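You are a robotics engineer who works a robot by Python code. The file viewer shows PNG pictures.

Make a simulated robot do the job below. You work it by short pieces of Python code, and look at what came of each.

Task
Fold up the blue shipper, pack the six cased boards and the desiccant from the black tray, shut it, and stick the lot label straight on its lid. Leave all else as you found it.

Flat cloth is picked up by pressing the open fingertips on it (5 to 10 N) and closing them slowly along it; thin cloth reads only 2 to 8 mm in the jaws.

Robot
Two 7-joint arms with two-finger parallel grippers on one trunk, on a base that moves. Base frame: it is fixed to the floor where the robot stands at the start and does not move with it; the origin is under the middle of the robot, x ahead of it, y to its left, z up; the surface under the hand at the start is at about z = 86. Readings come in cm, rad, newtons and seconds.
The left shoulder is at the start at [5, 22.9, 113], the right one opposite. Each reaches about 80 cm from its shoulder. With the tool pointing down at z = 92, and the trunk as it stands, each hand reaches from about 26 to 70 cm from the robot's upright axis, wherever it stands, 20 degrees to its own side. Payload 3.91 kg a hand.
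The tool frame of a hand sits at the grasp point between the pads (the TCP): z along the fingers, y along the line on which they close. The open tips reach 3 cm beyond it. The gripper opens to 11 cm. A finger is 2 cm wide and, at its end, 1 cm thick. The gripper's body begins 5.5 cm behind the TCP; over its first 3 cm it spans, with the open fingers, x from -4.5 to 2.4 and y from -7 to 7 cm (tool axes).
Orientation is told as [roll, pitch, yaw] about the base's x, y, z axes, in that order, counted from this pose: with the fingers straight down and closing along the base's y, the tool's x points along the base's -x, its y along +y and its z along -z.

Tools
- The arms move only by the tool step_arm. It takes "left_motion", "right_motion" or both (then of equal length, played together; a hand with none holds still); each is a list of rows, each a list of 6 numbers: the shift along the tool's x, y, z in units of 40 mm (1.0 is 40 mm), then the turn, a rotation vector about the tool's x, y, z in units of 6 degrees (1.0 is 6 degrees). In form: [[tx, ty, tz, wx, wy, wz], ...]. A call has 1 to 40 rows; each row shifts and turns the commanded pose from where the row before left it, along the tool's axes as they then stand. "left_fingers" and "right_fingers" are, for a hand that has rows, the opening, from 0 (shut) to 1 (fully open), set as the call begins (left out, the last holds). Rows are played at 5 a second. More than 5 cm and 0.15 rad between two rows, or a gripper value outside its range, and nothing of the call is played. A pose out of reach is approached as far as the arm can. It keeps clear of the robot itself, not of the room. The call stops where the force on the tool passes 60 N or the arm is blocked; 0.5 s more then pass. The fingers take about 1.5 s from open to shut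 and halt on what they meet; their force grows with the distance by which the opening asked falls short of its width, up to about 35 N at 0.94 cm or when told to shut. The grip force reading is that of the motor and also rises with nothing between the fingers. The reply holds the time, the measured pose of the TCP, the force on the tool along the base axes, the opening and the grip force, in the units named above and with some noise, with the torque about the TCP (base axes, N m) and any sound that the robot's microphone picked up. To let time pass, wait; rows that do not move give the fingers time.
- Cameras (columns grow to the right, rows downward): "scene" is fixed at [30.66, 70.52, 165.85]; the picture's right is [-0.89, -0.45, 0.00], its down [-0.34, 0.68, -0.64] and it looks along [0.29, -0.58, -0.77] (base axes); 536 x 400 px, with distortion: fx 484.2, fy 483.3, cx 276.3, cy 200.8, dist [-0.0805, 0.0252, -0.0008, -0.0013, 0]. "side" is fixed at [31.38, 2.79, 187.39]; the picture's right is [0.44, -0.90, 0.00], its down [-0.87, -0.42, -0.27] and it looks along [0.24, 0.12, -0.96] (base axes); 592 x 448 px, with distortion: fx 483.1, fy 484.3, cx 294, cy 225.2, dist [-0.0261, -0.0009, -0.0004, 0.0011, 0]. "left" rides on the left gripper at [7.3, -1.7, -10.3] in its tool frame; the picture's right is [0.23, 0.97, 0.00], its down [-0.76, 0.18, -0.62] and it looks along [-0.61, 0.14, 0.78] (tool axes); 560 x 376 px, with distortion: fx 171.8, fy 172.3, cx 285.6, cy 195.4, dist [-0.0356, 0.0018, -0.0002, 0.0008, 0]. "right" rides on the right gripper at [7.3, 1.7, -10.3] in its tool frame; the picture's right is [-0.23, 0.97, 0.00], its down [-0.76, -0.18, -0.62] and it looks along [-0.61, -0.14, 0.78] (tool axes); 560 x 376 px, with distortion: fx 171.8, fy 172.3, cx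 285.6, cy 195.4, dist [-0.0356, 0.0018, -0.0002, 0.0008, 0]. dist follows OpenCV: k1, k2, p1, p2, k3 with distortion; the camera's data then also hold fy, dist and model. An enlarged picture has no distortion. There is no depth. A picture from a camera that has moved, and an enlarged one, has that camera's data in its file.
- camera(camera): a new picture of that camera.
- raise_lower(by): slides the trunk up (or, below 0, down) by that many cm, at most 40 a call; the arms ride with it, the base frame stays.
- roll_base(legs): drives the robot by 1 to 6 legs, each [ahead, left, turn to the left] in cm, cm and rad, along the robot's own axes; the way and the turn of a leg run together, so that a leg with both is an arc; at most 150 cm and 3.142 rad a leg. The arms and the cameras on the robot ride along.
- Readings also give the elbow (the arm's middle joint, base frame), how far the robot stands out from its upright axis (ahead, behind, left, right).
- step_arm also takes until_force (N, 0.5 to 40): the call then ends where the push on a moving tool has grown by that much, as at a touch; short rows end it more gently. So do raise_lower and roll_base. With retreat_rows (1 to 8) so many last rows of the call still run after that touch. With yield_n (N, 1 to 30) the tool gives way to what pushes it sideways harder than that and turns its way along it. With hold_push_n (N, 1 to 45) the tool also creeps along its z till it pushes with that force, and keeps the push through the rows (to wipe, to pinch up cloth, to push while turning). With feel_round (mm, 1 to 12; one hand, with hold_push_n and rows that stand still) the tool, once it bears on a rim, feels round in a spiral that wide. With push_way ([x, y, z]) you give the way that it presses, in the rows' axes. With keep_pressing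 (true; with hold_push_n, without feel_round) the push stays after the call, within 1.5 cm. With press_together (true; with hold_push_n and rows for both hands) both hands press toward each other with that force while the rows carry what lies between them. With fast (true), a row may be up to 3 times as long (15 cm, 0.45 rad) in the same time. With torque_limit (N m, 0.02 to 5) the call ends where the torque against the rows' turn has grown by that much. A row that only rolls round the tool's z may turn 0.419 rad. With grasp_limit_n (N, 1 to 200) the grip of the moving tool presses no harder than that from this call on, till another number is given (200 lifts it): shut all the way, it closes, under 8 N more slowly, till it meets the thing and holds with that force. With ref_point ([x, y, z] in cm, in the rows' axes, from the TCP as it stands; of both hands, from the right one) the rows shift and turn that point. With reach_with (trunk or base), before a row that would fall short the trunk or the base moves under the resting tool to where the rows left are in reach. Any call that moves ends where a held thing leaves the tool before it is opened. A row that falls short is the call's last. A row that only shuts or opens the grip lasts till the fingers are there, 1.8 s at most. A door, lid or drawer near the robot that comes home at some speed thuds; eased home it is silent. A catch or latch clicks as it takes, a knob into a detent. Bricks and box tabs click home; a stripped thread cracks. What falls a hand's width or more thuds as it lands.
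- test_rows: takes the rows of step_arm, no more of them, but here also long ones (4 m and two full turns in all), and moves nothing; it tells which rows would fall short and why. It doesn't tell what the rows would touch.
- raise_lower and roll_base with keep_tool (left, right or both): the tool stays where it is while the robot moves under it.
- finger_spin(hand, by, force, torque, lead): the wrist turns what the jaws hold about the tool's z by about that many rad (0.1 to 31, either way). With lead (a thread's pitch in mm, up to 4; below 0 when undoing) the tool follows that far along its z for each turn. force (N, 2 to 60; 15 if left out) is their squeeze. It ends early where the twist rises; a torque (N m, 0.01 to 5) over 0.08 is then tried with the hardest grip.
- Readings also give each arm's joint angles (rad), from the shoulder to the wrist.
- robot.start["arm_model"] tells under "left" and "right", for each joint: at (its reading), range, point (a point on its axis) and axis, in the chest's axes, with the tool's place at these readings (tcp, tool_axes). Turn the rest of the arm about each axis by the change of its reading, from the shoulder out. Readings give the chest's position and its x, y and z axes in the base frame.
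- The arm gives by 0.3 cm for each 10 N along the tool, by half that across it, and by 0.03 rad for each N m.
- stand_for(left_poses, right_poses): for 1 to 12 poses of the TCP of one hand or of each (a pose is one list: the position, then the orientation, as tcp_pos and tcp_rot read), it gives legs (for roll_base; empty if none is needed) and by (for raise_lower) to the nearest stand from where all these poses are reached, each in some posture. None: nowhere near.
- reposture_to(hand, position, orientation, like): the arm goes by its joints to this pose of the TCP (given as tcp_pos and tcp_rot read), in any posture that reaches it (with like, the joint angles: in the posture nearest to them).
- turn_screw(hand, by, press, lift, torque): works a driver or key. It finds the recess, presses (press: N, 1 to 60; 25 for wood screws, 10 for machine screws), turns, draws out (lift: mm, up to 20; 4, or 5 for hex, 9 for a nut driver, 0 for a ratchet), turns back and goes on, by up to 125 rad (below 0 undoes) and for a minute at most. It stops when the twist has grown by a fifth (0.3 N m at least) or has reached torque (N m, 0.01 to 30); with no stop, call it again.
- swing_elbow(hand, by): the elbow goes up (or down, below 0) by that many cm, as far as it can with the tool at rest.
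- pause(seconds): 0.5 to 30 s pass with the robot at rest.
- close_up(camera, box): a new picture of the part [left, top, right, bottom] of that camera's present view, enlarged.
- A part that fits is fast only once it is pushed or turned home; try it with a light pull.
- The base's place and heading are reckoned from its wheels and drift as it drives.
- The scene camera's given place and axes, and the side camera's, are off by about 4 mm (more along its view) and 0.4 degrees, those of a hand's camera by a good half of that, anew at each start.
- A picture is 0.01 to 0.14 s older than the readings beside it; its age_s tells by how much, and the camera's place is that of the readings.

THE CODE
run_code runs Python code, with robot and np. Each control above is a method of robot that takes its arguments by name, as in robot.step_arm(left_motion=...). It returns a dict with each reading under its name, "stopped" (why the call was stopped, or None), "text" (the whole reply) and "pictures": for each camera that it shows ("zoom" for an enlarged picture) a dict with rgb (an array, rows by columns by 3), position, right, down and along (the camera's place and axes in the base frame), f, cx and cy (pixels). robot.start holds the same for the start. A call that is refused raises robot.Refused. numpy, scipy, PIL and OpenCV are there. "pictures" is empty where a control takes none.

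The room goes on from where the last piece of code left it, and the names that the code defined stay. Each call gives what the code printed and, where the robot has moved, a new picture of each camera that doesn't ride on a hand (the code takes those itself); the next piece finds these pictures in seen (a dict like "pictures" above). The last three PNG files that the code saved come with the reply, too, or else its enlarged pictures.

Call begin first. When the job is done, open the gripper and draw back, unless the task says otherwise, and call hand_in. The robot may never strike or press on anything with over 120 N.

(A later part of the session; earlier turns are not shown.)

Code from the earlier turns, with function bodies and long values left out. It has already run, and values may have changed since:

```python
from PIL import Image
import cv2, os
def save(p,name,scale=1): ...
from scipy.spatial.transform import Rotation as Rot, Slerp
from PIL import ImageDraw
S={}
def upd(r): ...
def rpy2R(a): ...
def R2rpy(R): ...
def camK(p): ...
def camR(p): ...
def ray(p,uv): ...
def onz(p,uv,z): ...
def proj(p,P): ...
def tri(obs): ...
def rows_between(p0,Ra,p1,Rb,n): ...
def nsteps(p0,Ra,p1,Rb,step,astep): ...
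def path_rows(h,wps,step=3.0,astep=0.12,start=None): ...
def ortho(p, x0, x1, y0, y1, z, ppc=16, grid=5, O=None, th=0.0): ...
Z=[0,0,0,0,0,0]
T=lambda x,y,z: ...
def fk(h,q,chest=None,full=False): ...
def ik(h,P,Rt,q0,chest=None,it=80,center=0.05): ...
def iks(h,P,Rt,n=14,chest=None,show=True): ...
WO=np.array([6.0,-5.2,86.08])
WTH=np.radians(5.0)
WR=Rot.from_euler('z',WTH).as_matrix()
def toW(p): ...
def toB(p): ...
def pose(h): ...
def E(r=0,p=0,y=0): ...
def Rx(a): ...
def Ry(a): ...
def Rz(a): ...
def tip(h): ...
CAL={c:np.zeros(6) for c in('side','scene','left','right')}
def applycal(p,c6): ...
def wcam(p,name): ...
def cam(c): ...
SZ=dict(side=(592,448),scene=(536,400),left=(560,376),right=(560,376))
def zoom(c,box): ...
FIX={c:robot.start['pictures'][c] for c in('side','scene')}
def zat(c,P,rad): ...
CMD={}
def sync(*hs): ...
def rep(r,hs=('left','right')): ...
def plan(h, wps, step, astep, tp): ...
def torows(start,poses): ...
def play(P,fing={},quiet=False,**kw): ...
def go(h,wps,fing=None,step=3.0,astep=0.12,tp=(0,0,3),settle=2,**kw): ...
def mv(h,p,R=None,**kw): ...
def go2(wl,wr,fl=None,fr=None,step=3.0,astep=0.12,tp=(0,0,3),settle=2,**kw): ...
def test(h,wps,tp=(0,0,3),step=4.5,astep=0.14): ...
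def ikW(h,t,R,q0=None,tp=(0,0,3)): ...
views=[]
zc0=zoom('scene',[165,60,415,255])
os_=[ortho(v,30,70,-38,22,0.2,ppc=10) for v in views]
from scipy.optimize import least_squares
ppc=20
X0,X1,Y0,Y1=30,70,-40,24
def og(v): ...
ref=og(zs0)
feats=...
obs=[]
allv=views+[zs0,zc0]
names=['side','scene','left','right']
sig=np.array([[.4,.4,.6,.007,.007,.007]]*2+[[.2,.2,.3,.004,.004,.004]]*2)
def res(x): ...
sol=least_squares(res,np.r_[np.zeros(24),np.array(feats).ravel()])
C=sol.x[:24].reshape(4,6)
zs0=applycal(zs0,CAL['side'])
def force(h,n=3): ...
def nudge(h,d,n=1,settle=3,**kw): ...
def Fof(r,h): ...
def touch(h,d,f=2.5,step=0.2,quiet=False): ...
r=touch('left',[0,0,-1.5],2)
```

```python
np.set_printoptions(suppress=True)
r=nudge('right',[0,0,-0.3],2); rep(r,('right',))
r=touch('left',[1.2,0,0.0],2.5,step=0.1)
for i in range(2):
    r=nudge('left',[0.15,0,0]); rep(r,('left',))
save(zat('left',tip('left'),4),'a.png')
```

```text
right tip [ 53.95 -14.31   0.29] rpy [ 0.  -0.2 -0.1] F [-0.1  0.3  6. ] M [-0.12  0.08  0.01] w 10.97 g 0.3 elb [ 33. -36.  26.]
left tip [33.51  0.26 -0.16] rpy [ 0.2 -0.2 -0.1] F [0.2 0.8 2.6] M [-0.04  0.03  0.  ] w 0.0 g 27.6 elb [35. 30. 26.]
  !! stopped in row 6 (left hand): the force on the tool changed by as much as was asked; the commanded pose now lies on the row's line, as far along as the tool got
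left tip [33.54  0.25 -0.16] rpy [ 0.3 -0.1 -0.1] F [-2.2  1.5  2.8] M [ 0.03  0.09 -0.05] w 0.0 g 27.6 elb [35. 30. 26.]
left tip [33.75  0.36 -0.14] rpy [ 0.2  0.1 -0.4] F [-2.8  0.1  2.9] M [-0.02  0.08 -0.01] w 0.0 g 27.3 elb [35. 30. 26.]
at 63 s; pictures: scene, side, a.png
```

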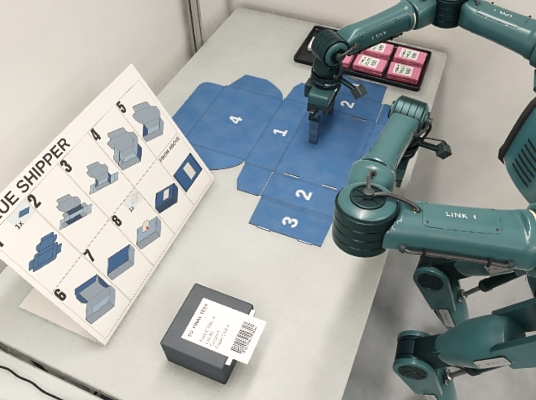

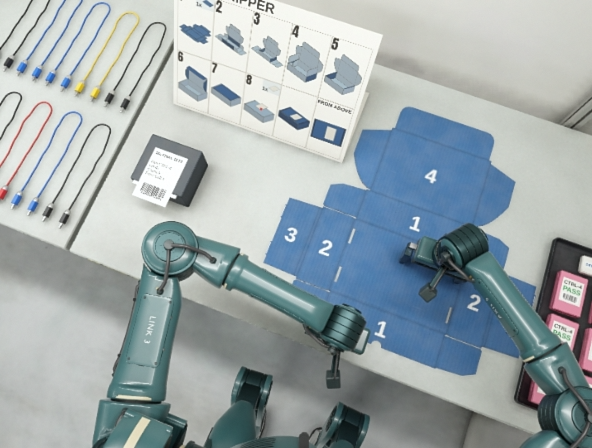

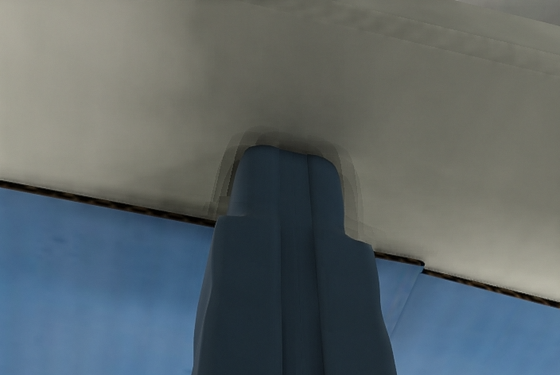

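```python
def hold(h,f=15,n=6):
    r=upd(robot.step_arm(**{h+'_motion':[Z]*n},hold_push_n=f,keep_pressing=True)); sync(h); rep(r,(h,)); return r
r=hold('right',18)
print(r['text'])
for d in ([0,0,0.1],[0.1,0,0],[0.1,0,0],[0.1,0,0]):
    r=nudge('left',d); rep(r)
```

```text
right tip [ 53.98 -14.3    0.28] rpy [-0.  -0.4 -0.1] F [-3.1 -1.6 15.2] M [-0.15  0.17 -0.03] w 10.98 g 0.1 elb [ 33. -36.  26.]
t: 64.4
left_tcp_pos: [39.61, -1.9, 88.95]
left_tcp_rot: [0.003, -0.007, 0.085]
left_ft_force: [0.6, -0.4, 2.1]
left_mean force: [-0.2, -0.57, 1.9]
left_moment: [-0.05, 0.0, 0.02]
left_grip_width: 0.0
left_grip_force: 27.7
left_joint angles: [1.545, 0.284, -1.716, 1.955, -1.656, 1.443, -1.471]
left_elbow: [38.07, 27.83, 111.99]
right_tcp_pos: [61.0, -14.74, 89.36]
right_tcp_rot: [0.0, -0.007, 0.085]
right_ft_force: [-3.3, -2.5, 17.8]
right_mean force: [-2.94, -1.88, 15.16]
right_still pressing with: 18
right_moment: [-0.16, 0.16, -0.03]
right_grip_width: 10.98
right_grip_force: 0.1
right_joint angles: [1.548, 0.499, -1.693, 1.358, -1.564, 1.435, -2.272]
right_elbow: [41.81, -37.96, 112.2]
right joints allow a turn about the tool's z of: [5.236, -0.698]
trunk travel left (down, up): [-35.1, 15.2]
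robot x, y, heading: [6.19, -5.19, 0.101]
stands out: [58.8, 29.5, 35.1, 42.6]
chest position: [5.55, -5.23, 113.19]
chest axes: [[0.9955, 0.0943, 0.0019], [-0.0943, 0.9955, -0.0001], [-0.0019, -0.0001, 1.0]]
stops so far: 1
left tip [33.82  0.41 -0.09] rpy [ 0.3 -0.3 -0.1] F [-0.   0.2 -0. ] M [-0.01  0.04  0.  ] w 0.0 g 27.5 elb [35. 30. 26.]
right tip [ 53.98 -14.3    0.28] rpy [-0.  -0.4 -0.1] F [-3.1 -2.3 17.7] M [-0.19  0.17 -0.01] w 10.98 g 0.3 elb [ 33. -36.  26.]
left tip [33.98  0.14 -0.05] rpy [ 0.3 -0.1 -0.1] F [-3.6  1.1  0.8] M [0.04 0.07 0.03] w 0.0 g 26.8 elb [35. 30. 26.]
right tip [ 53.98 -14.3    0.28] rpy [-0.  -0.4 -0.1] F [-2.8 -2.7 17.1] M [-0.19  0.17 -0.02] w 10.98 g 0.1 elb [ 33. -36.  26.]
left tip [34.03  0.13 -0.07] rpy [ 0.3 -0.1 -0.4] F [-4.   1.9  1.2] M [0.07 0.11 0.05] w 0.0 g 27.4 elb [35. 30. 26.]
right tip [ 53.97 -14.25   0.22] rpy [ 0.  -0.4 -0.2] F [-1.7 -2.3 17. ] M [-0.13  0.14 -0.07] w 10.97 g 0.1 elb [ 33. -36.  26.]
left tip [33.97  0.32 -0.07] rpy [ 0.3  0.1 -0.4] F [-5.1  2.  -0.3] M [0.01 0.14 0.04] w 0.0 g 27.4 elb [35. 30. 26.]
right tip [ 54.01 -14.25   0.22] rpy [ 0.  -0.4 -0.4] F [-0.9 -1.8 16.7] M [-0.19  0.17 -0.15] w 10.97 g 0.0 elb [ 33. -36.  26.]
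at 69 s; pictures: scene, side
```

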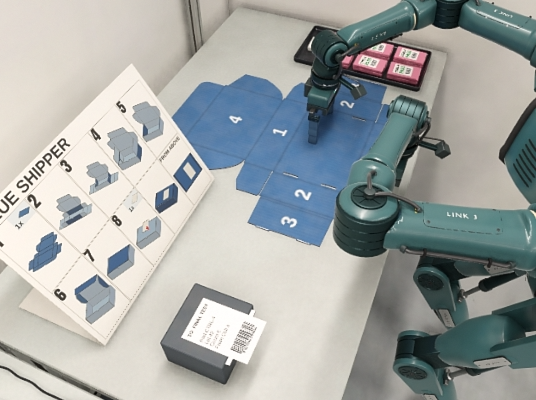

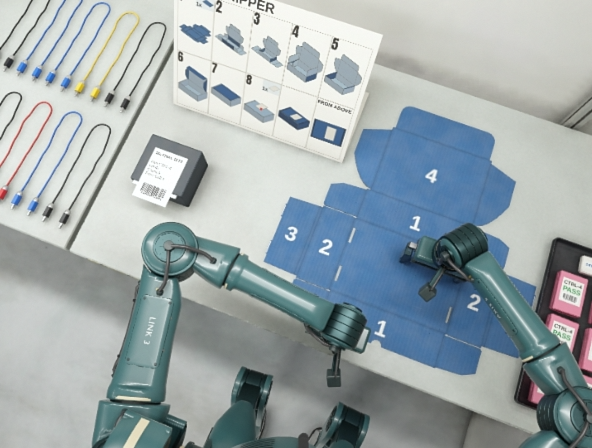

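```python
p,R=CMD['left']; t0=p+3*R[:,2]; print(t0); Rr=7.25
for a in (3,6,10,15,20):
    ar=np.radians(a)
    r=go('left',[(t0+[Rr*(1-np.cos(ar)),0,Rr*np.sin(ar)],None,2)],settle=3)
save(zat('left',tip('left'),8),'a.png')
save(zat('scene',[45,-8,0],22),'b.png',2)
```

```text
[34.10839721  0.26027274 -0.059973  ]
left tip [34.05  0.35  0.22] rpy [ 0.3  0.1 -0.4] F [-4.9  1.6 -1.1] M [0.02 0.13 0.  ] w 0.0 g 27.2 elb [35. 30. 26.]
left tip [34.35  0.27  0.7 ] rpy [ 0.2 -0.3 -0.1] F [-0.1 -0.1  0.2] M [ 0.03  0.02 -0.01] w 0.0 g 27.3 elb [35. 30. 26.]
left tip [34.4   0.27  1.15] rpy [ 0.2 -0.4 -0.2] F [ 0.2 -0.   0.2] M [ 0.06 -0.02  0.  ] w 0.0 g 27.2 elb [35. 30. 27.]
left tip [34.61  0.32  1.86] rpy [ 0.2 -0.4 -0.2] F [ 0.  -0.1  0.2] M [-0.01 -0.06  0.02] w 0.0 g 27.3 elb [35. 30. 27.]
left tip [34.72  0.2   2.49] rpy [ 0.2 -0.4 -0.2] F [-0.1  0.   0.2] M [-0.01 -0.04 -0.01] w 0.0 g 27.3 elb [35. 30. 27.]
at 74 s; pictures: scene, side, a.png, b.png
```

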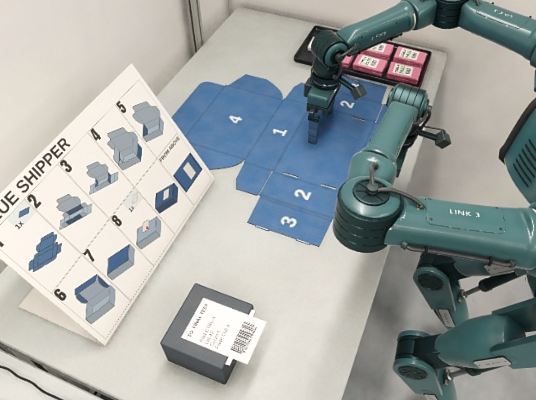

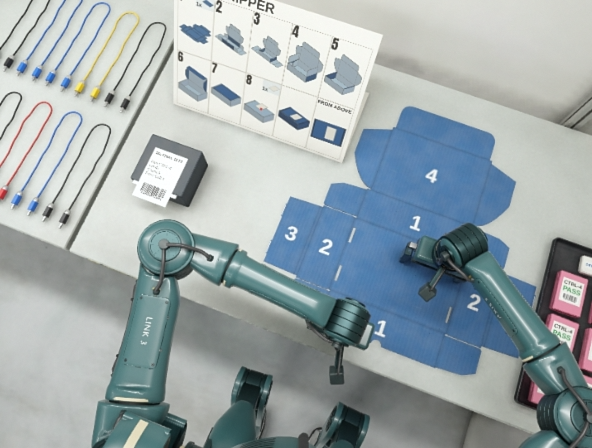

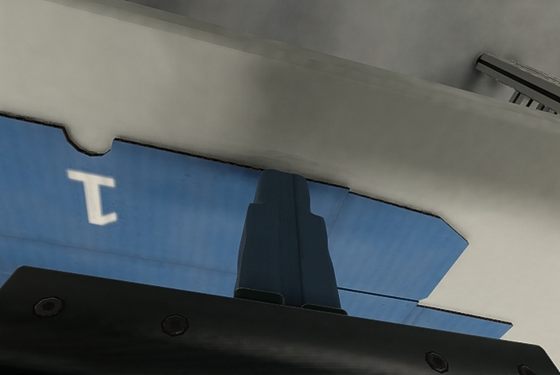

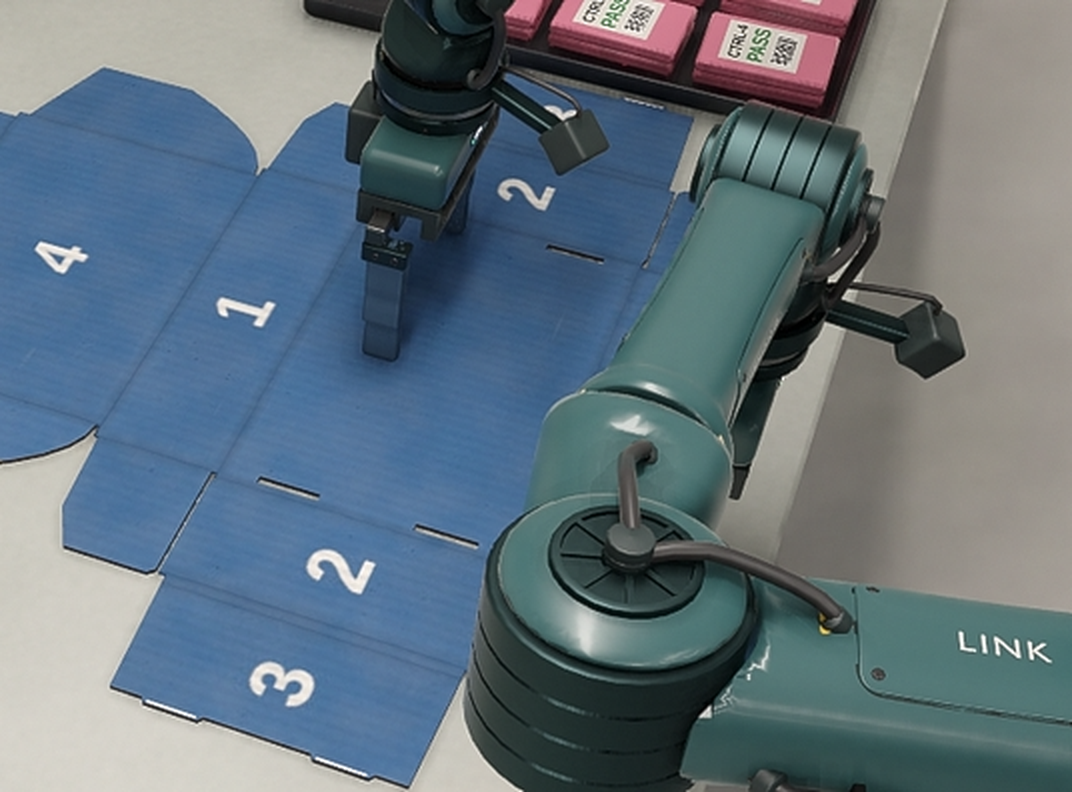

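```python
Rl=Ry(-3)@E(0,0,90)
print(Rl.round(2))
PADp=(0,5.5,3); PADm=(0,-5.5,3)
r=mv('left',[38,1,6],E(),fing=1.0)
r=mv('left',[34.4,1,1.0],Rl,tp=PADp)
def pt(h,tp):
    p,R=pose(h); return p+R@np.array(tp,float)
print(pt('left',PADp),pt('left',PADm))
r=touch('left',[0,0,-1.5],3,step=0.15); print(pt('left',PADp))
r=nudge('left',[0,0,0]); rep(r)
save(zat('left',pt('left',PADp),4),'a.png',2)
```

```text
[[-0.   -1.    0.05]
 [-1.    0.    0.  ]
 [-0.   -0.05 -1.  ]]
left tip [38.15  0.91  6.12] rpy [-0.1 -0.2 -0.2] F [ 0.  -0.2  0.1] M [0. 0. 0.] w 10.0 g 0.2 elb [35. 31. 29.]
left tip [40.09  0.98  1.29] rpy [-3.3  0.1 90.3] F [ 0.2  0.  -0.3] M [ 0.    0.   -0.01] w 11.01 g 0.1 elb [35. 30. 27.]
[34.60095226  0.95512445  0.96622507] [45.58231846  1.00997986  1.6038671 ]
left tip [40.08  1.02  0.19] rpy [-3.   0.1 89.9] F [-0.3  0.3  1.1] M [ 0.02  0.06 -0.03] w 11.01 g 0.1 elb [35. 30. 26.]
  !! stopped in row 9 (left hand): the force on the tool changed by as much as was asked; the commanded pose now lies on the row's line, as far along as the tool got
[34.5878545   1.02691735 -0.09714939]
left tip [40.09  1.02  0.2 ] rpy [-3.2 -0.1 90.1] F [-0.2  0.9  1. ] M [ 0.01  0.07 -0.02] w 11.01 g 0.2 elb [35. 30. 26.]
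right tip [ 53.97 -14.31   0.22] rpy [ 0.  -0.4 -0.4] F [-0.7 -1.1 18.4] M [-0.16  0.14 -0.13] w 10.98 g 0.0 elb [ 33. -36.  26.]
at 82 s; pictures: scene, side, a.png
```

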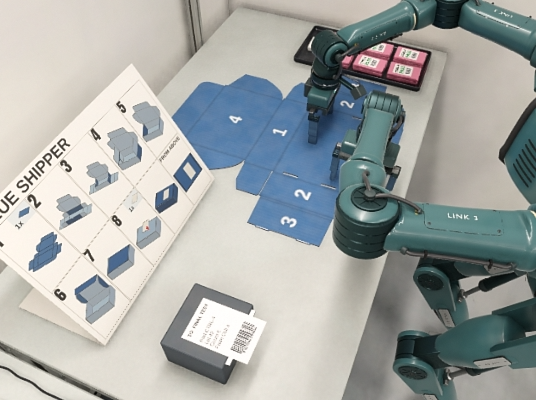

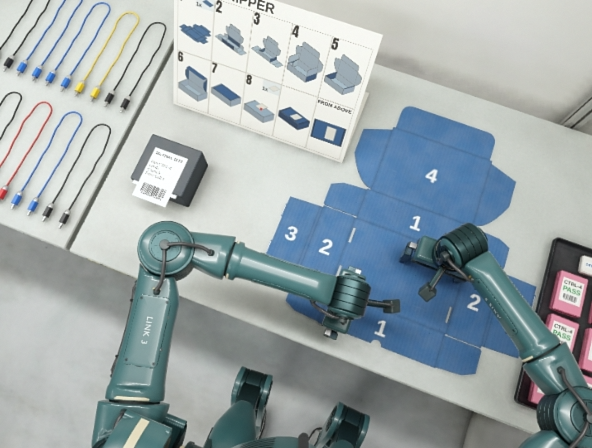

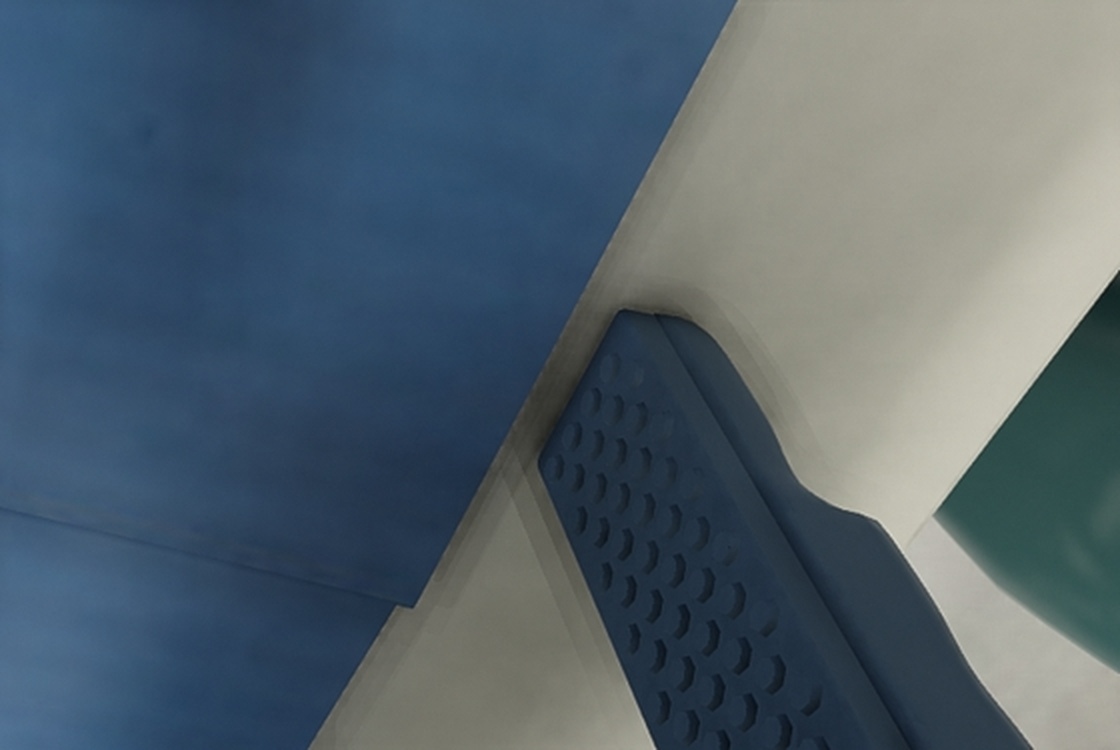

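```python
for i in range(8):
    r=nudge('left',[0.3 if i==0 else 0.12,0,0]); F=Fof(r,'left'); print(pt('left',PADp).round(2),F.round(1))
    if F[0]<-7: break
p,R=CMD['left']; t0=p+R@np.array(PADp); print(t0)
for a in (3,6,10,15):
    ar=np.radians(a)
    r=go('left',[(t0+[Rr*(1-np.cos(ar)),0,Rr*np.sin(ar)],None,1)],settle=3,tp=PADp,quiet=True); print(a,pt('left',PADp).round(2),Fof(r,'left').round(1))
save(zat('left',pt('left',PADp),4),'a.png',2)
```

```text
[34.86  0.94  0.01] [-0.2  0.1  0.5]
[34.88  0.89  0.02] [-0.6  0.2  0.5]
[35.07  0.94 -0.12] [-2.  -0.2  0.7]
[35.09  0.95 -0.1 ] [-3.8  0.  -1.1]
[35.15  0.94 -0.14] [-5.7  1.4 -0.3]
[35.31  1.07  0.02] [-6.2  2.2 -0.5]
[35.44  1.14  0.03] [-6.3  1.8 -0.6]
[35.34  1.2   0.06] [-7.1  2.  -0.2]
[35.7278545   1.02691735 -0.09714939]
3 [35.39  1.2   0.3 ] [-6.2  2.  -1.4]
6 [35.41  1.22  0.65] [-6.9  3.  -1.7]
10 [35.57  1.15  1.13] [-7.1  2.9 -2. ]
15 [35.8   1.07  1.76] [-6.6  3.2 -2.6]
at 93 s; pictures: scene, side, a.png
```

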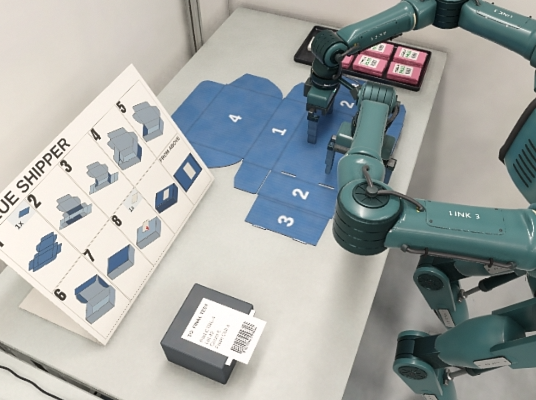

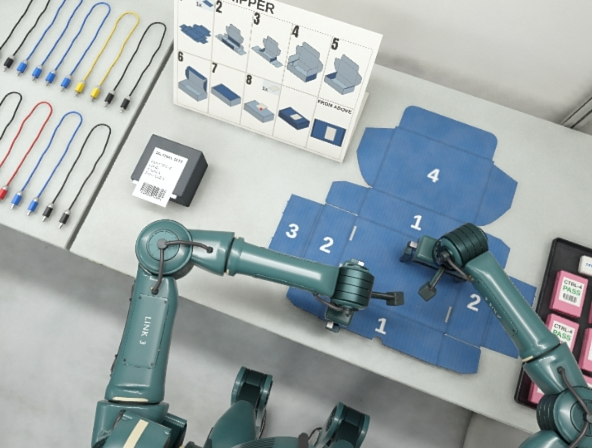

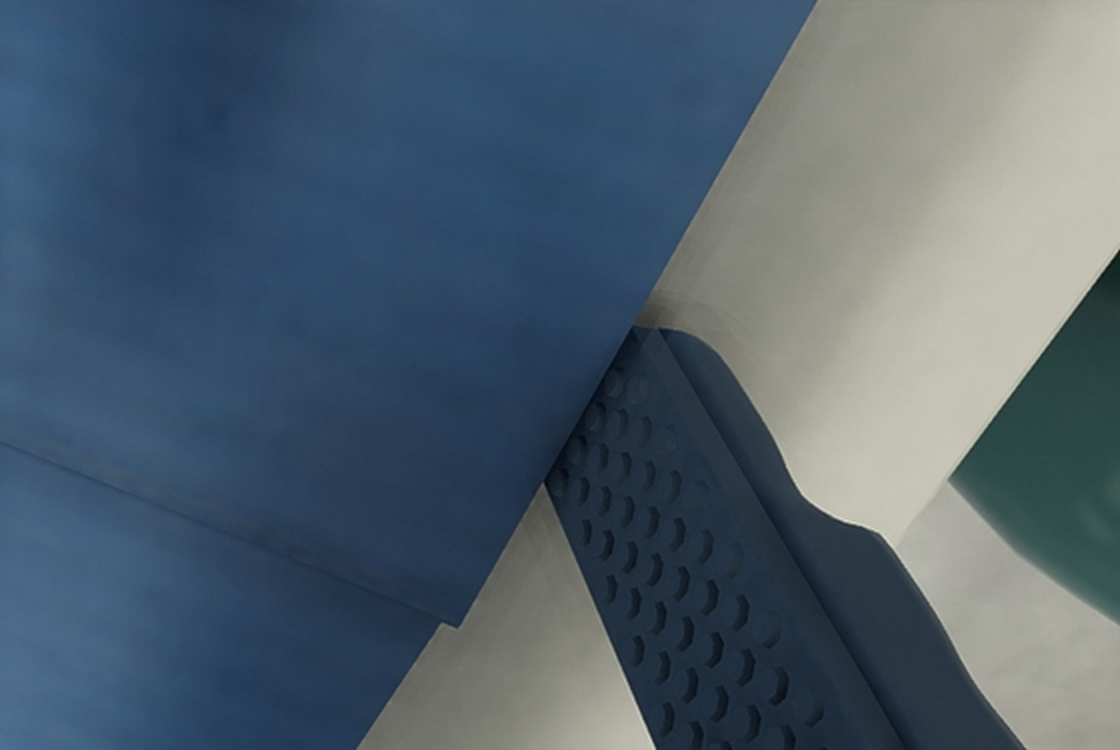

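```python
for a in (20,26,33,40,48):
    ar=np.radians(a)
    r=go('left',[(t0+[Rr*(1-np.cos(ar))-0.002*(a-15),0.1,Rr*np.sin(ar)],None,1)],settle=3,tp=PADp,quiet=True); F=Fof(r,'left')
    print(a,pt('left',PADp).round(2),F.round(1),'tang %.1f'%(-F[0]*np.sin(ar)-F[2]*np.cos(ar)),Fof(r,'right').round(1))
save(zat('left',pt('left',PADp),6),'a.png',2)
save(zat('scene',[45,-8,0],22),'b.png',2)
```

```text
20 [35.9   1.04  2.31] [-5.8  2.7 -2.8] tang 4.6 [ 2.7 -1.1 17.7]
26 [36.14  1.16  3.  ] [-5.1  2.1 -2.9] tang 4.8 [ 3.  -1.2 17.9]
33 [36.5   1.25  3.78] [-5.1  1.4 -2.3] tang 4.7 [ 3.1 -0.6 17.9]
40 [37.1   1.19  4.49] [-5.1  1.9 -1.5] tang 4.4 [ 2.9 -0.9 17.8]
48 [37.9   1.25  5.29] [-5.1  1.7 -1. ] tang 4.4 [ 3.1 -0.9 17.8]
at 97 s; pictures: scene, side, a.png, b.png
```

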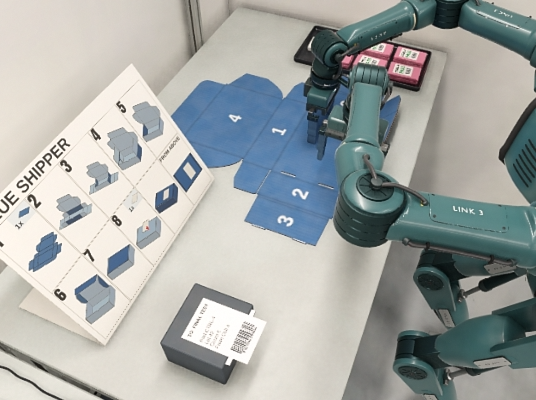

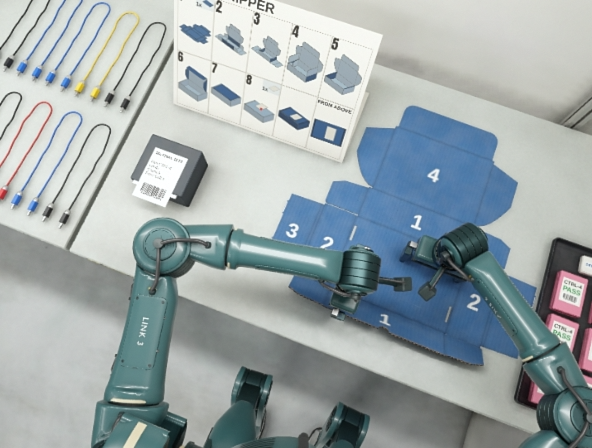

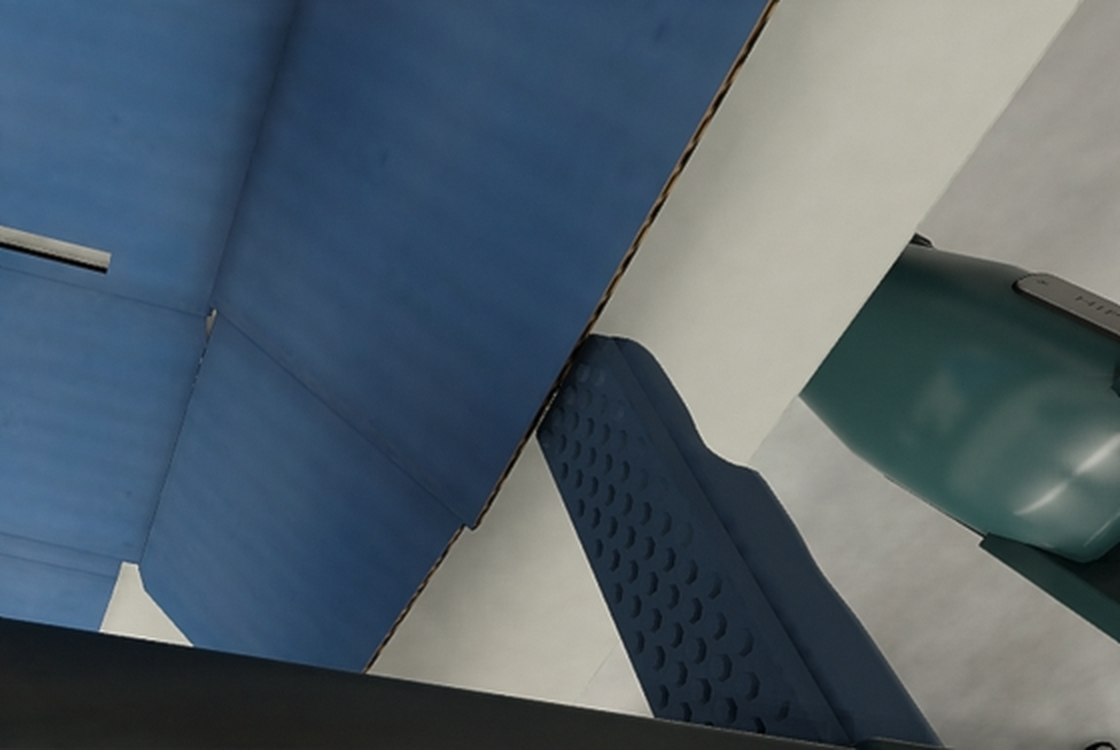

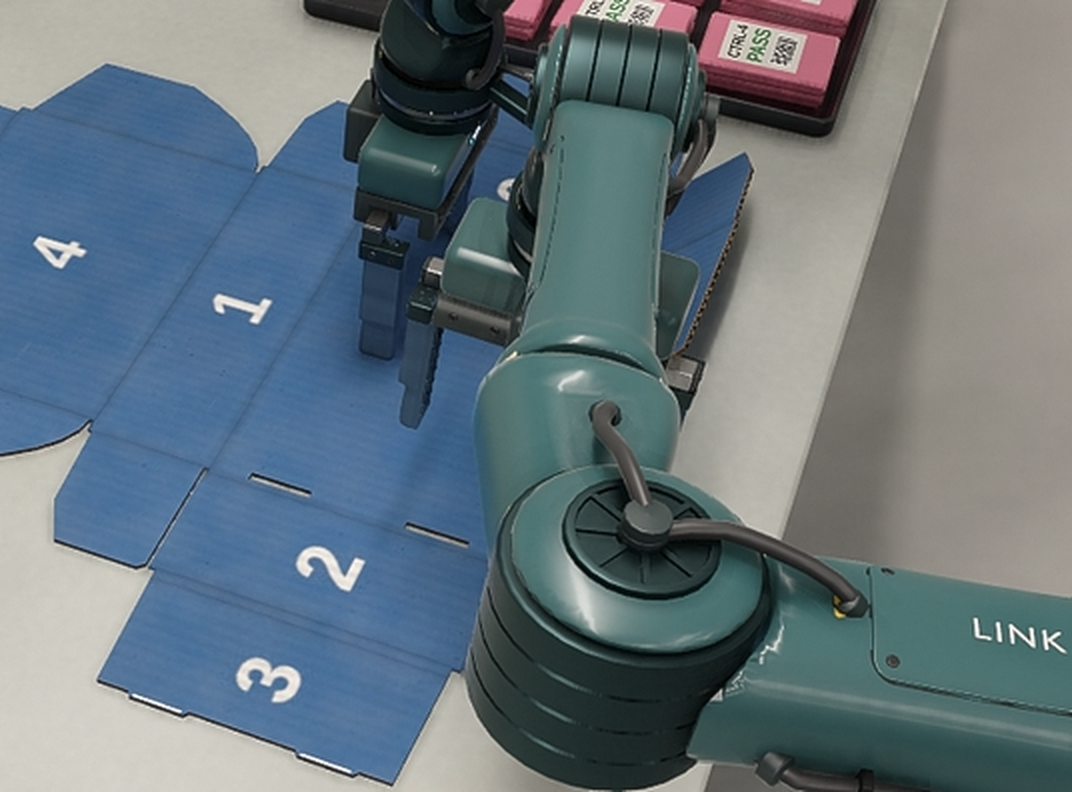

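```python
for a in (55,62,70):
    ar=np.radians(a)
    r=go('left',[(t0+[Rr*(1-np.cos(ar))-0.1,0.1,Rr*np.sin(ar)-0.03*(a-48)],None,2)],settle=3,tp=PADp,quiet=True); F=Fof(r,'left')
    print(a,pt('left',PADp).round(2),F.round(1),'tang %.1f'%(-F[0]*np.sin(ar)-F[2]*np.cos(ar)),Fof(r,'right').round(1))
p_=pt('left',PADp)
for i in range(6):
    r=nudge('left',[-0.5,0,-0.25]); print(pt('left',PADp).round(2),Fof(r,'left').round(1))
r=go('left',[(tip('left')+[-1,0,7],None),([33,14,14],E())],fing=None)
a_=zat('side',[48,-8,0],22); b_=zat('scene',[45,-8,0],22)
save(a_,'a.png',2);save(b_,'b.png',2)
```

```text
55 [38.4   1.19  5.71] [-6.   2.6  0.8] tang 4.4 [ 3.5 -0.5 17.8]
62 [39.09  1.16  6.08] [-7.1  2.8  3.8] tang 4.5 [ 3.8 -1.1 17. ]
70 [40.2   1.07  6.47] [-5.2  1.   3.7] tang 3.6 [ 3.8 -0.6 17.7]
[39.64  1.03  6.21] [-4.4  0.6  2.4]
[39.19  1.08  5.81] [-3.6 -0.5  1.8]
[38.88  1.09  5.56] [-2.9 -0.6  1.8]
[38.39  1.09  5.3 ] [-1.8 -0.2  0.2]
[37.77  1.1   4.95] [-1.  -0.2 -0.4]
[37.36  1.09  4.6 ] [-0.4 -0.2 -0.2]
left tip [32.98 13.97 14.01] rpy [-0.  -0.3  0.2] F [-0.1  0.4  0.2] M [-0.01  0.01 -0.02] w 11.01 g 0.3 elb [28. 43. 31.]
at 110 s; pictures: scene, side, a.png, b.png
```

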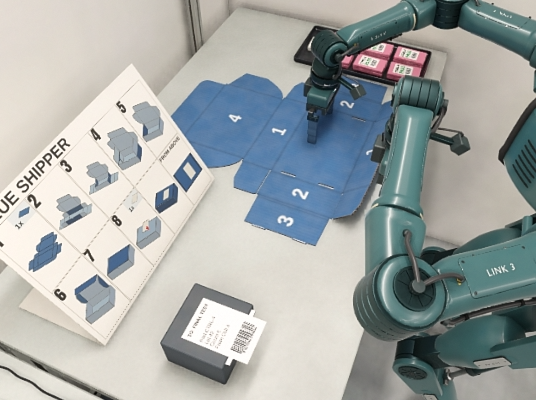

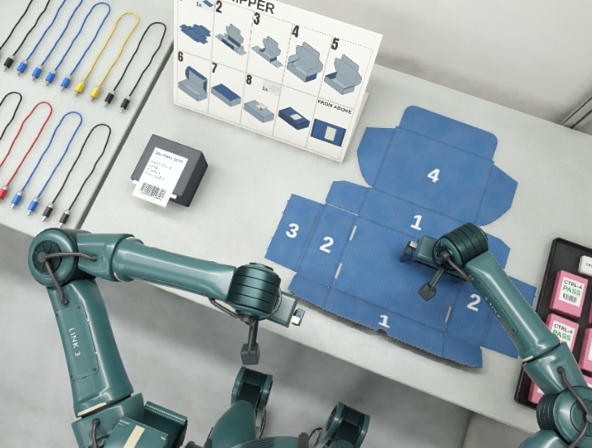

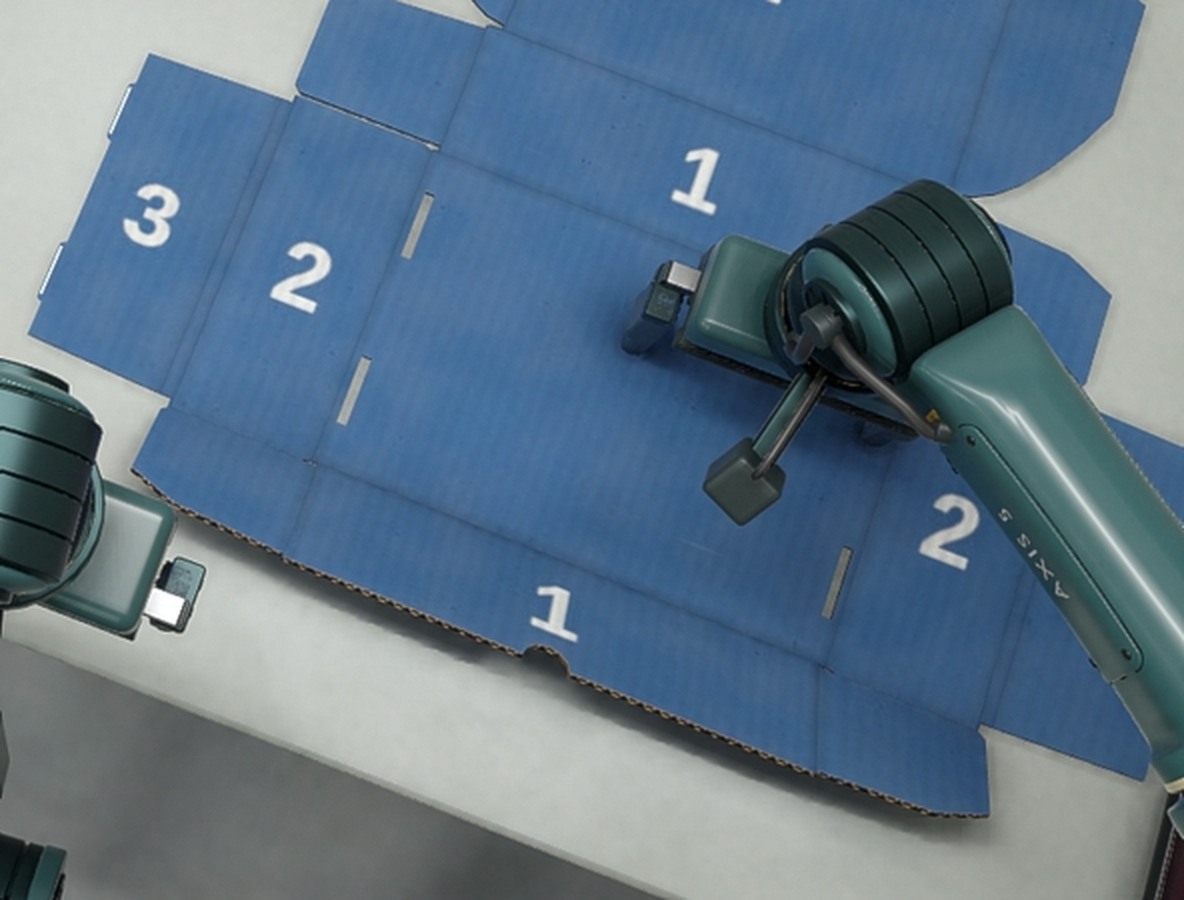

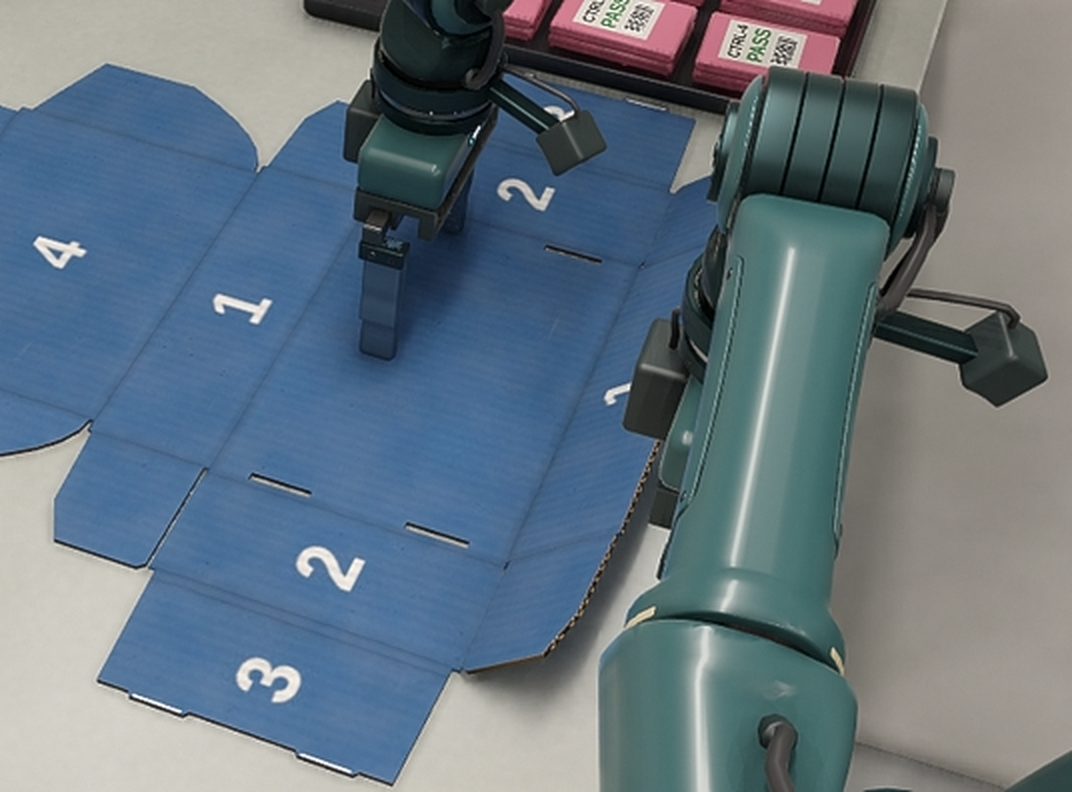

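```python
B=dict(x=50.6,y=-8.6,yaw=-2.0,F=44,K=0,L=0,T=0,dL=0,dR=0,eFL=0,eFR=0,eKL=0,eKR=0,sL=0,sR=0,pL=0,pR=0,iL=0,iR=0,z=0.2)
def child(fr,org,out,ang):
    # fr=(o,a,b,n): plane frame. child hinge at org (2d), outward dir out (2d); child's a = outward, b = along hinge
    o,a,b,n=fr; o2=o+a*org[0]+b*org[1]; u=a*out[0]+b*out[1]; h=a*abs(out[1])+b*abs(out[0]); t=np.radians(ang)
    return (o2,u*np.cos(t)+n*np.sin(t),h,n*np.cos(t)-u*np.sin(t))
def frames(B):
    R=Rz(B['yaw']); f={}; f['base']=(np.array([B['x'],B['y'],B['z']]),R[:,0],R[:,1],R[:,2])
    f['F']=child(f['base'],(-8.35,0),(-1,0),B['F']); f['K']=child(f['base'],(8.35,0),(1,0),B['K'])
    f['L']=child(f['K'],(7.4,0),(1,0),B['L']); f['T']=child(f['L'],(16.35,0),(1,0),B['T'])
    for s,n in((1,'L'),(-1,'R')):
        f['d'+n]=child(f['L'],(0,s*11.65),(0,s),B['d'+n])
        f['eF'+n]=child(f['F'],(0,s*12.5),(0,s),B['eF'+n]); f['eK'+n]=child(f['K'],(0,s*12.5),(0,s),B['eK'+n])
        f['s'+n]=child(f['base'],(0,s*12.7),(0,s),B['s'+n]); f['p'+n]=child(f['s'+n],(7.45,0),(1,0),B['p'+n]); f['i'+n]=child(f['p'+n],(0.7,0),(1,0),B['i'+n])
    return f
ear=[(0,0.3),(7.6,0.3),(7.95,0.6),(7.95,5.45),(5.5,6.7),(0,7.05)]
dust=[(0,0.2),(1.2,0.5),(2.7,1.7),(4.7,4),(6.4,7.1),(6.4,13.5),(0,15.6)]
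inner=[(0,-8.1),(7,-7.8),(7,-6),(7.4,-5.9),(7.4,-3.1),(7,-3),(7,3),(7.4,3.1),(7.4,5.9),(7,6),(7,7.8),(0,8.1)]
OUT=dict(base=[(-8.35,-12.7),(8.35,-12.7),(8.35,12.7),(-8.35,12.7)],F=[(0,-12.55),(7.3,-12.55),(7.3,-1.05),(6.55,-0.75),(6.25,0),(6.55,0.75),(7.3,1.05),(7.3,12.55),(0,12.55)],K=[(0,-12.55),(7.4,-12.55),(7.4,12.55),(0,12.55)],
 L=[(0,-11.65),(16.35,-11.65),(16.35,11.65),(0,11.65)],T=[(0,-11.2),(4.7,-11.2),(6.1,-10.6),(6.65,-9.2),(6.65,9.2),(6.1,10.6),(4.7,11.2),(0,11.2)])
for n in'LR': OUT.update({'d'+n:dust,'eF'+n:ear,'eK'+n:ear,'s'+n:[(0,-8.4),(7.45,-8.4),(7.45,8.4),(0,8.4)],'p'+n:[(0,-8.15),(.7,-8.15),(.7,8.15),(0,8.15)],'i'+n:inner})
def BP(name,a,b,n=0,B_=None):
    o,A,Bv,N=frames(B_ or B)[name]; return o+A*a+Bv*b+N*n
def polys(B):
    f=frames(B); P={k:np.array([f[k][0]+f[k][1]*a+f[k][2]*b for a,b in v]) for k,v in OUT.items()}
    o,A,Bv,N=f['base']
    for i,(sx,sy) in enumerate([(1,1),(1,-1),(-1,1),(-1,-1)]):
        P['slot%d'%i]=np.array([o+A*sx*a+Bv*sy*b for a,b in[(2.75,11.95),(6.15,11.95),(6.15,12.35),(2.75,12.35)]])
    return P
def overlay(p,name=None,sc=2,B_=None,only=None):
    im=Image.fromarray(p['rgb'].astype(np.uint8)); im=im.resize((int(im.width*sc),int(im.height*sc)),Image.LANCZOS); D=ImageDraw.Draw(im)
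    for k,P in polys(B_ or B).items():
        if only and not any(k.startswith(o) for o in only): continue
        Q=np.vstack([P,P[:1]]); Q=np.vstack([np.linspace(Q[i],Q[i+1],5) for i in range(len(Q)-1)])
        if ((Q-p['position'])@p['along']).min()<1: continue
        u=(proj(p,Q)+0.5)*sc-0.5; D.line([tuple(x) for x in u],fill=(255,255,0),width=1)
    if name: im.save(name)
    return np.array(im)
def fitB(obs,keys,sc=2):
    # obs: (picture, panel, a, b, (u,v) in the picture scaled by sc)
    def rs(x):
        b=dict(B); b.update(zip(keys,x)); out=[]
        for p,n,a,c,uv in obs:
            P=BP(n,a,c,0,b); d=np.linalg.norm(P-p['position'])
            out+=list((proj(p,P)[0]-(np.array(uv)+.5)/sc+.5)*d/p['f'])
        return out
    s=least_squares(rs,[B[k] for k in keys]); B.update({k:round(float(v),2) for k,v in zip(keys,s.x)})
    print({k:B[k] for k in keys},'res cm',np.round(np.linalg.norm(s.fun.reshape(-1,2),axis=1),2))
fitB([(a_,'iL',7,7.8,(150,54)),(a_,'iL',7,-7.8,(29,333)),(a_,'sR',7.45,-8.4,(981,725)),(a_,'iR',7,-7.8,(1143,779)),(a_,'F',7.3,12.55,(283,558)),(a_,'F',7.3,-12.55,(818,774)),(b_,'iL',7,7.8,(98,682)),(b_,'iL',7,-7.8,(393,783))],['x','y','yaw','F'])
overlay(a_,'a.png');overlay(b_,'b.png');
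```

```text
{'x': 50.89, 'y': -8.69, 'yaw': -1.35, 'F': 41.47} res cm [0.06 0.05 0.14 0.08 0.01 0.03 0.17 0.08]
at 110 s; pictures: a.png, b.png
```

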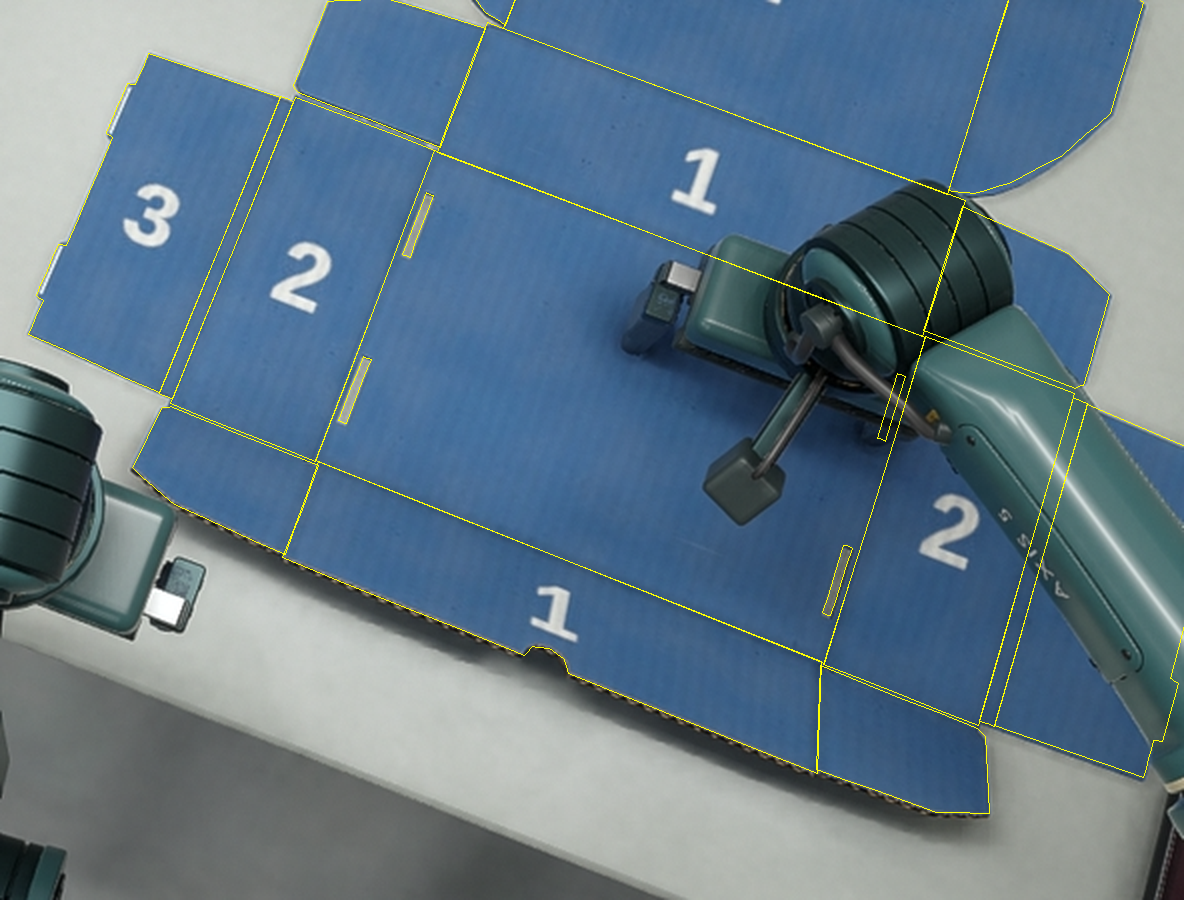

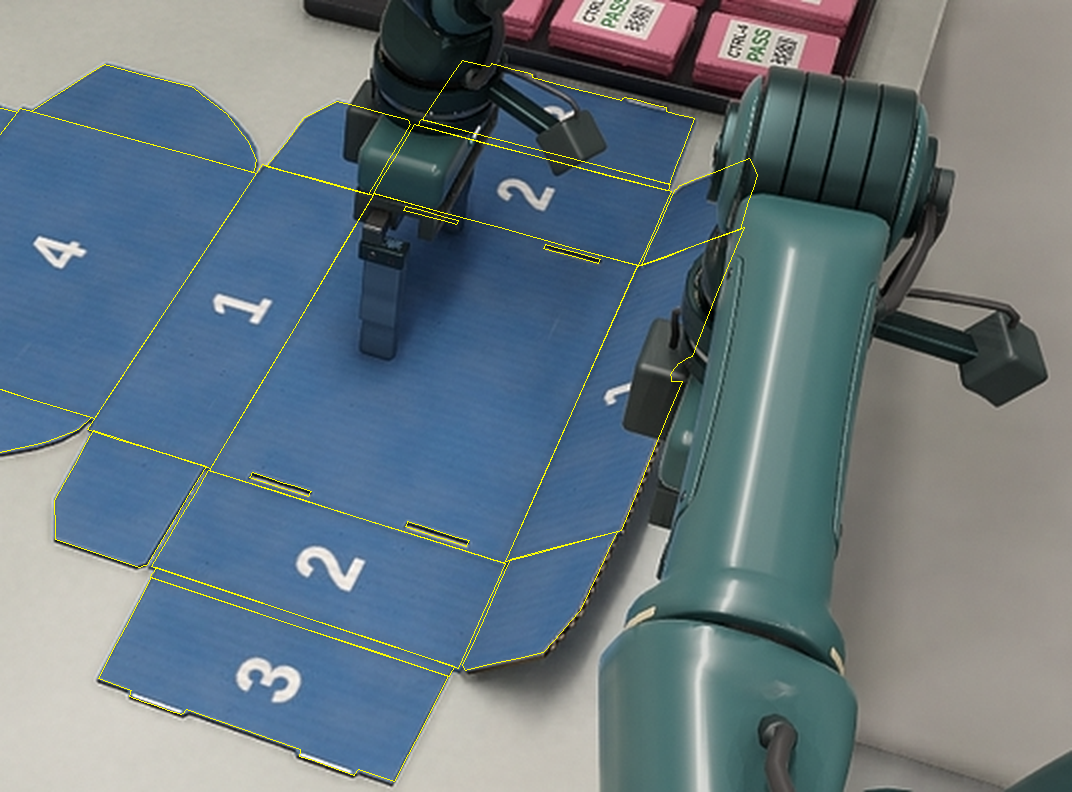

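```python
r=hold('right',25,5)
def wallpt(name,ang,a,b,n=-0.25,**kw):
    bb=dict(B); bb[name]=ang; bb.update(kw); return BP(name,a,b,n,bb)
UC=(-1,0,3)
Rl=Rz(B['yaw'])@Ry(-45)@E()
ikW('left',wallpt('F',35,6,7),Rl,tp=UC); ikW('left',wallpt('F',115,6,7),Rl,tp=UC)
r=go('left',[([30,2,9],Rl),(wallpt('F',33,9,7),Rl),(wallpt('F',33,6,7),Rl)],fing=0.0,tp=UC,step=2)
for a in (50,70,90,105,115):
    r=go('left',[(wallpt('F',x,6,7),Rl,1) for x in np.arange(a-(15 if a<110 else 5),a+1,5)],tp=UC,settle=3,quiet=True)
    print(a,pt('left',UC).round(2),wallpt('F',a,6,7).round(2),Fof(r,'left').round(1),Fof(r,'right').round(1))
    if r['bad']: break
B['F']=115
overlay(zat('side',[48,-8,0],22),'a.png');
```

```text
right tip [ 54.12 -14.26   0.21] rpy [ 0.1 -0.6 -0.9] F [ 0.9 -2.4 23.4] M [-0.23  0.2  -0.32] w 10.98 g 0.1 elb [ 33. -36.  26.]
left [37.7 -1.4  3.4] q [ 1.87 -0.04 -2.08  2.22 -2.26  1.5  -0.75] err 0.00 margin 0.29 elbow [34. 20. 35.]
left [45.  -1.5  5.7] q [ 1.84  0.11 -2.01  2.06 -2.27  1.41 -1.05] err 0.00 margin 0.46 elbow [35. 25. 34.]
left tip [30.37  5.6   9.98] rpy [  0.1 -31.1  -0.8] F [ 0.1 -0.1 -0.3] M [ 0.02 -0.01 -0.01] w 0.0 g 27.6 elb [34. 31. 33.]
  !! left hand out of reach, approached as far as the arm can: row 6 (row 6: joint 4 at its end (1 is at the shoulder); short by 0.9 cm and 0.052 rad)
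Traceback (most recent call last):
  File "code25", line 10, in <module>
    r=go('left',[(wallpt('F',x,6,7),Rl,1) for x in np.arange(a-(15 if a<110 else 5),a+1,5)],tp=UC,settle=3,quiet=True)
  File "code14", line 77, in go
    return play({h:ps},{h:fing},**kw)
  File "code14", line 66, in play
    r=upd(robot.step_arm(**a,**kw))
          ~~~~~~~~~~~~~~^^^^^^^^^^
Refused: row 1 steps farther than a row can; nothing moved
at 113 s; pictures: scene, side
```

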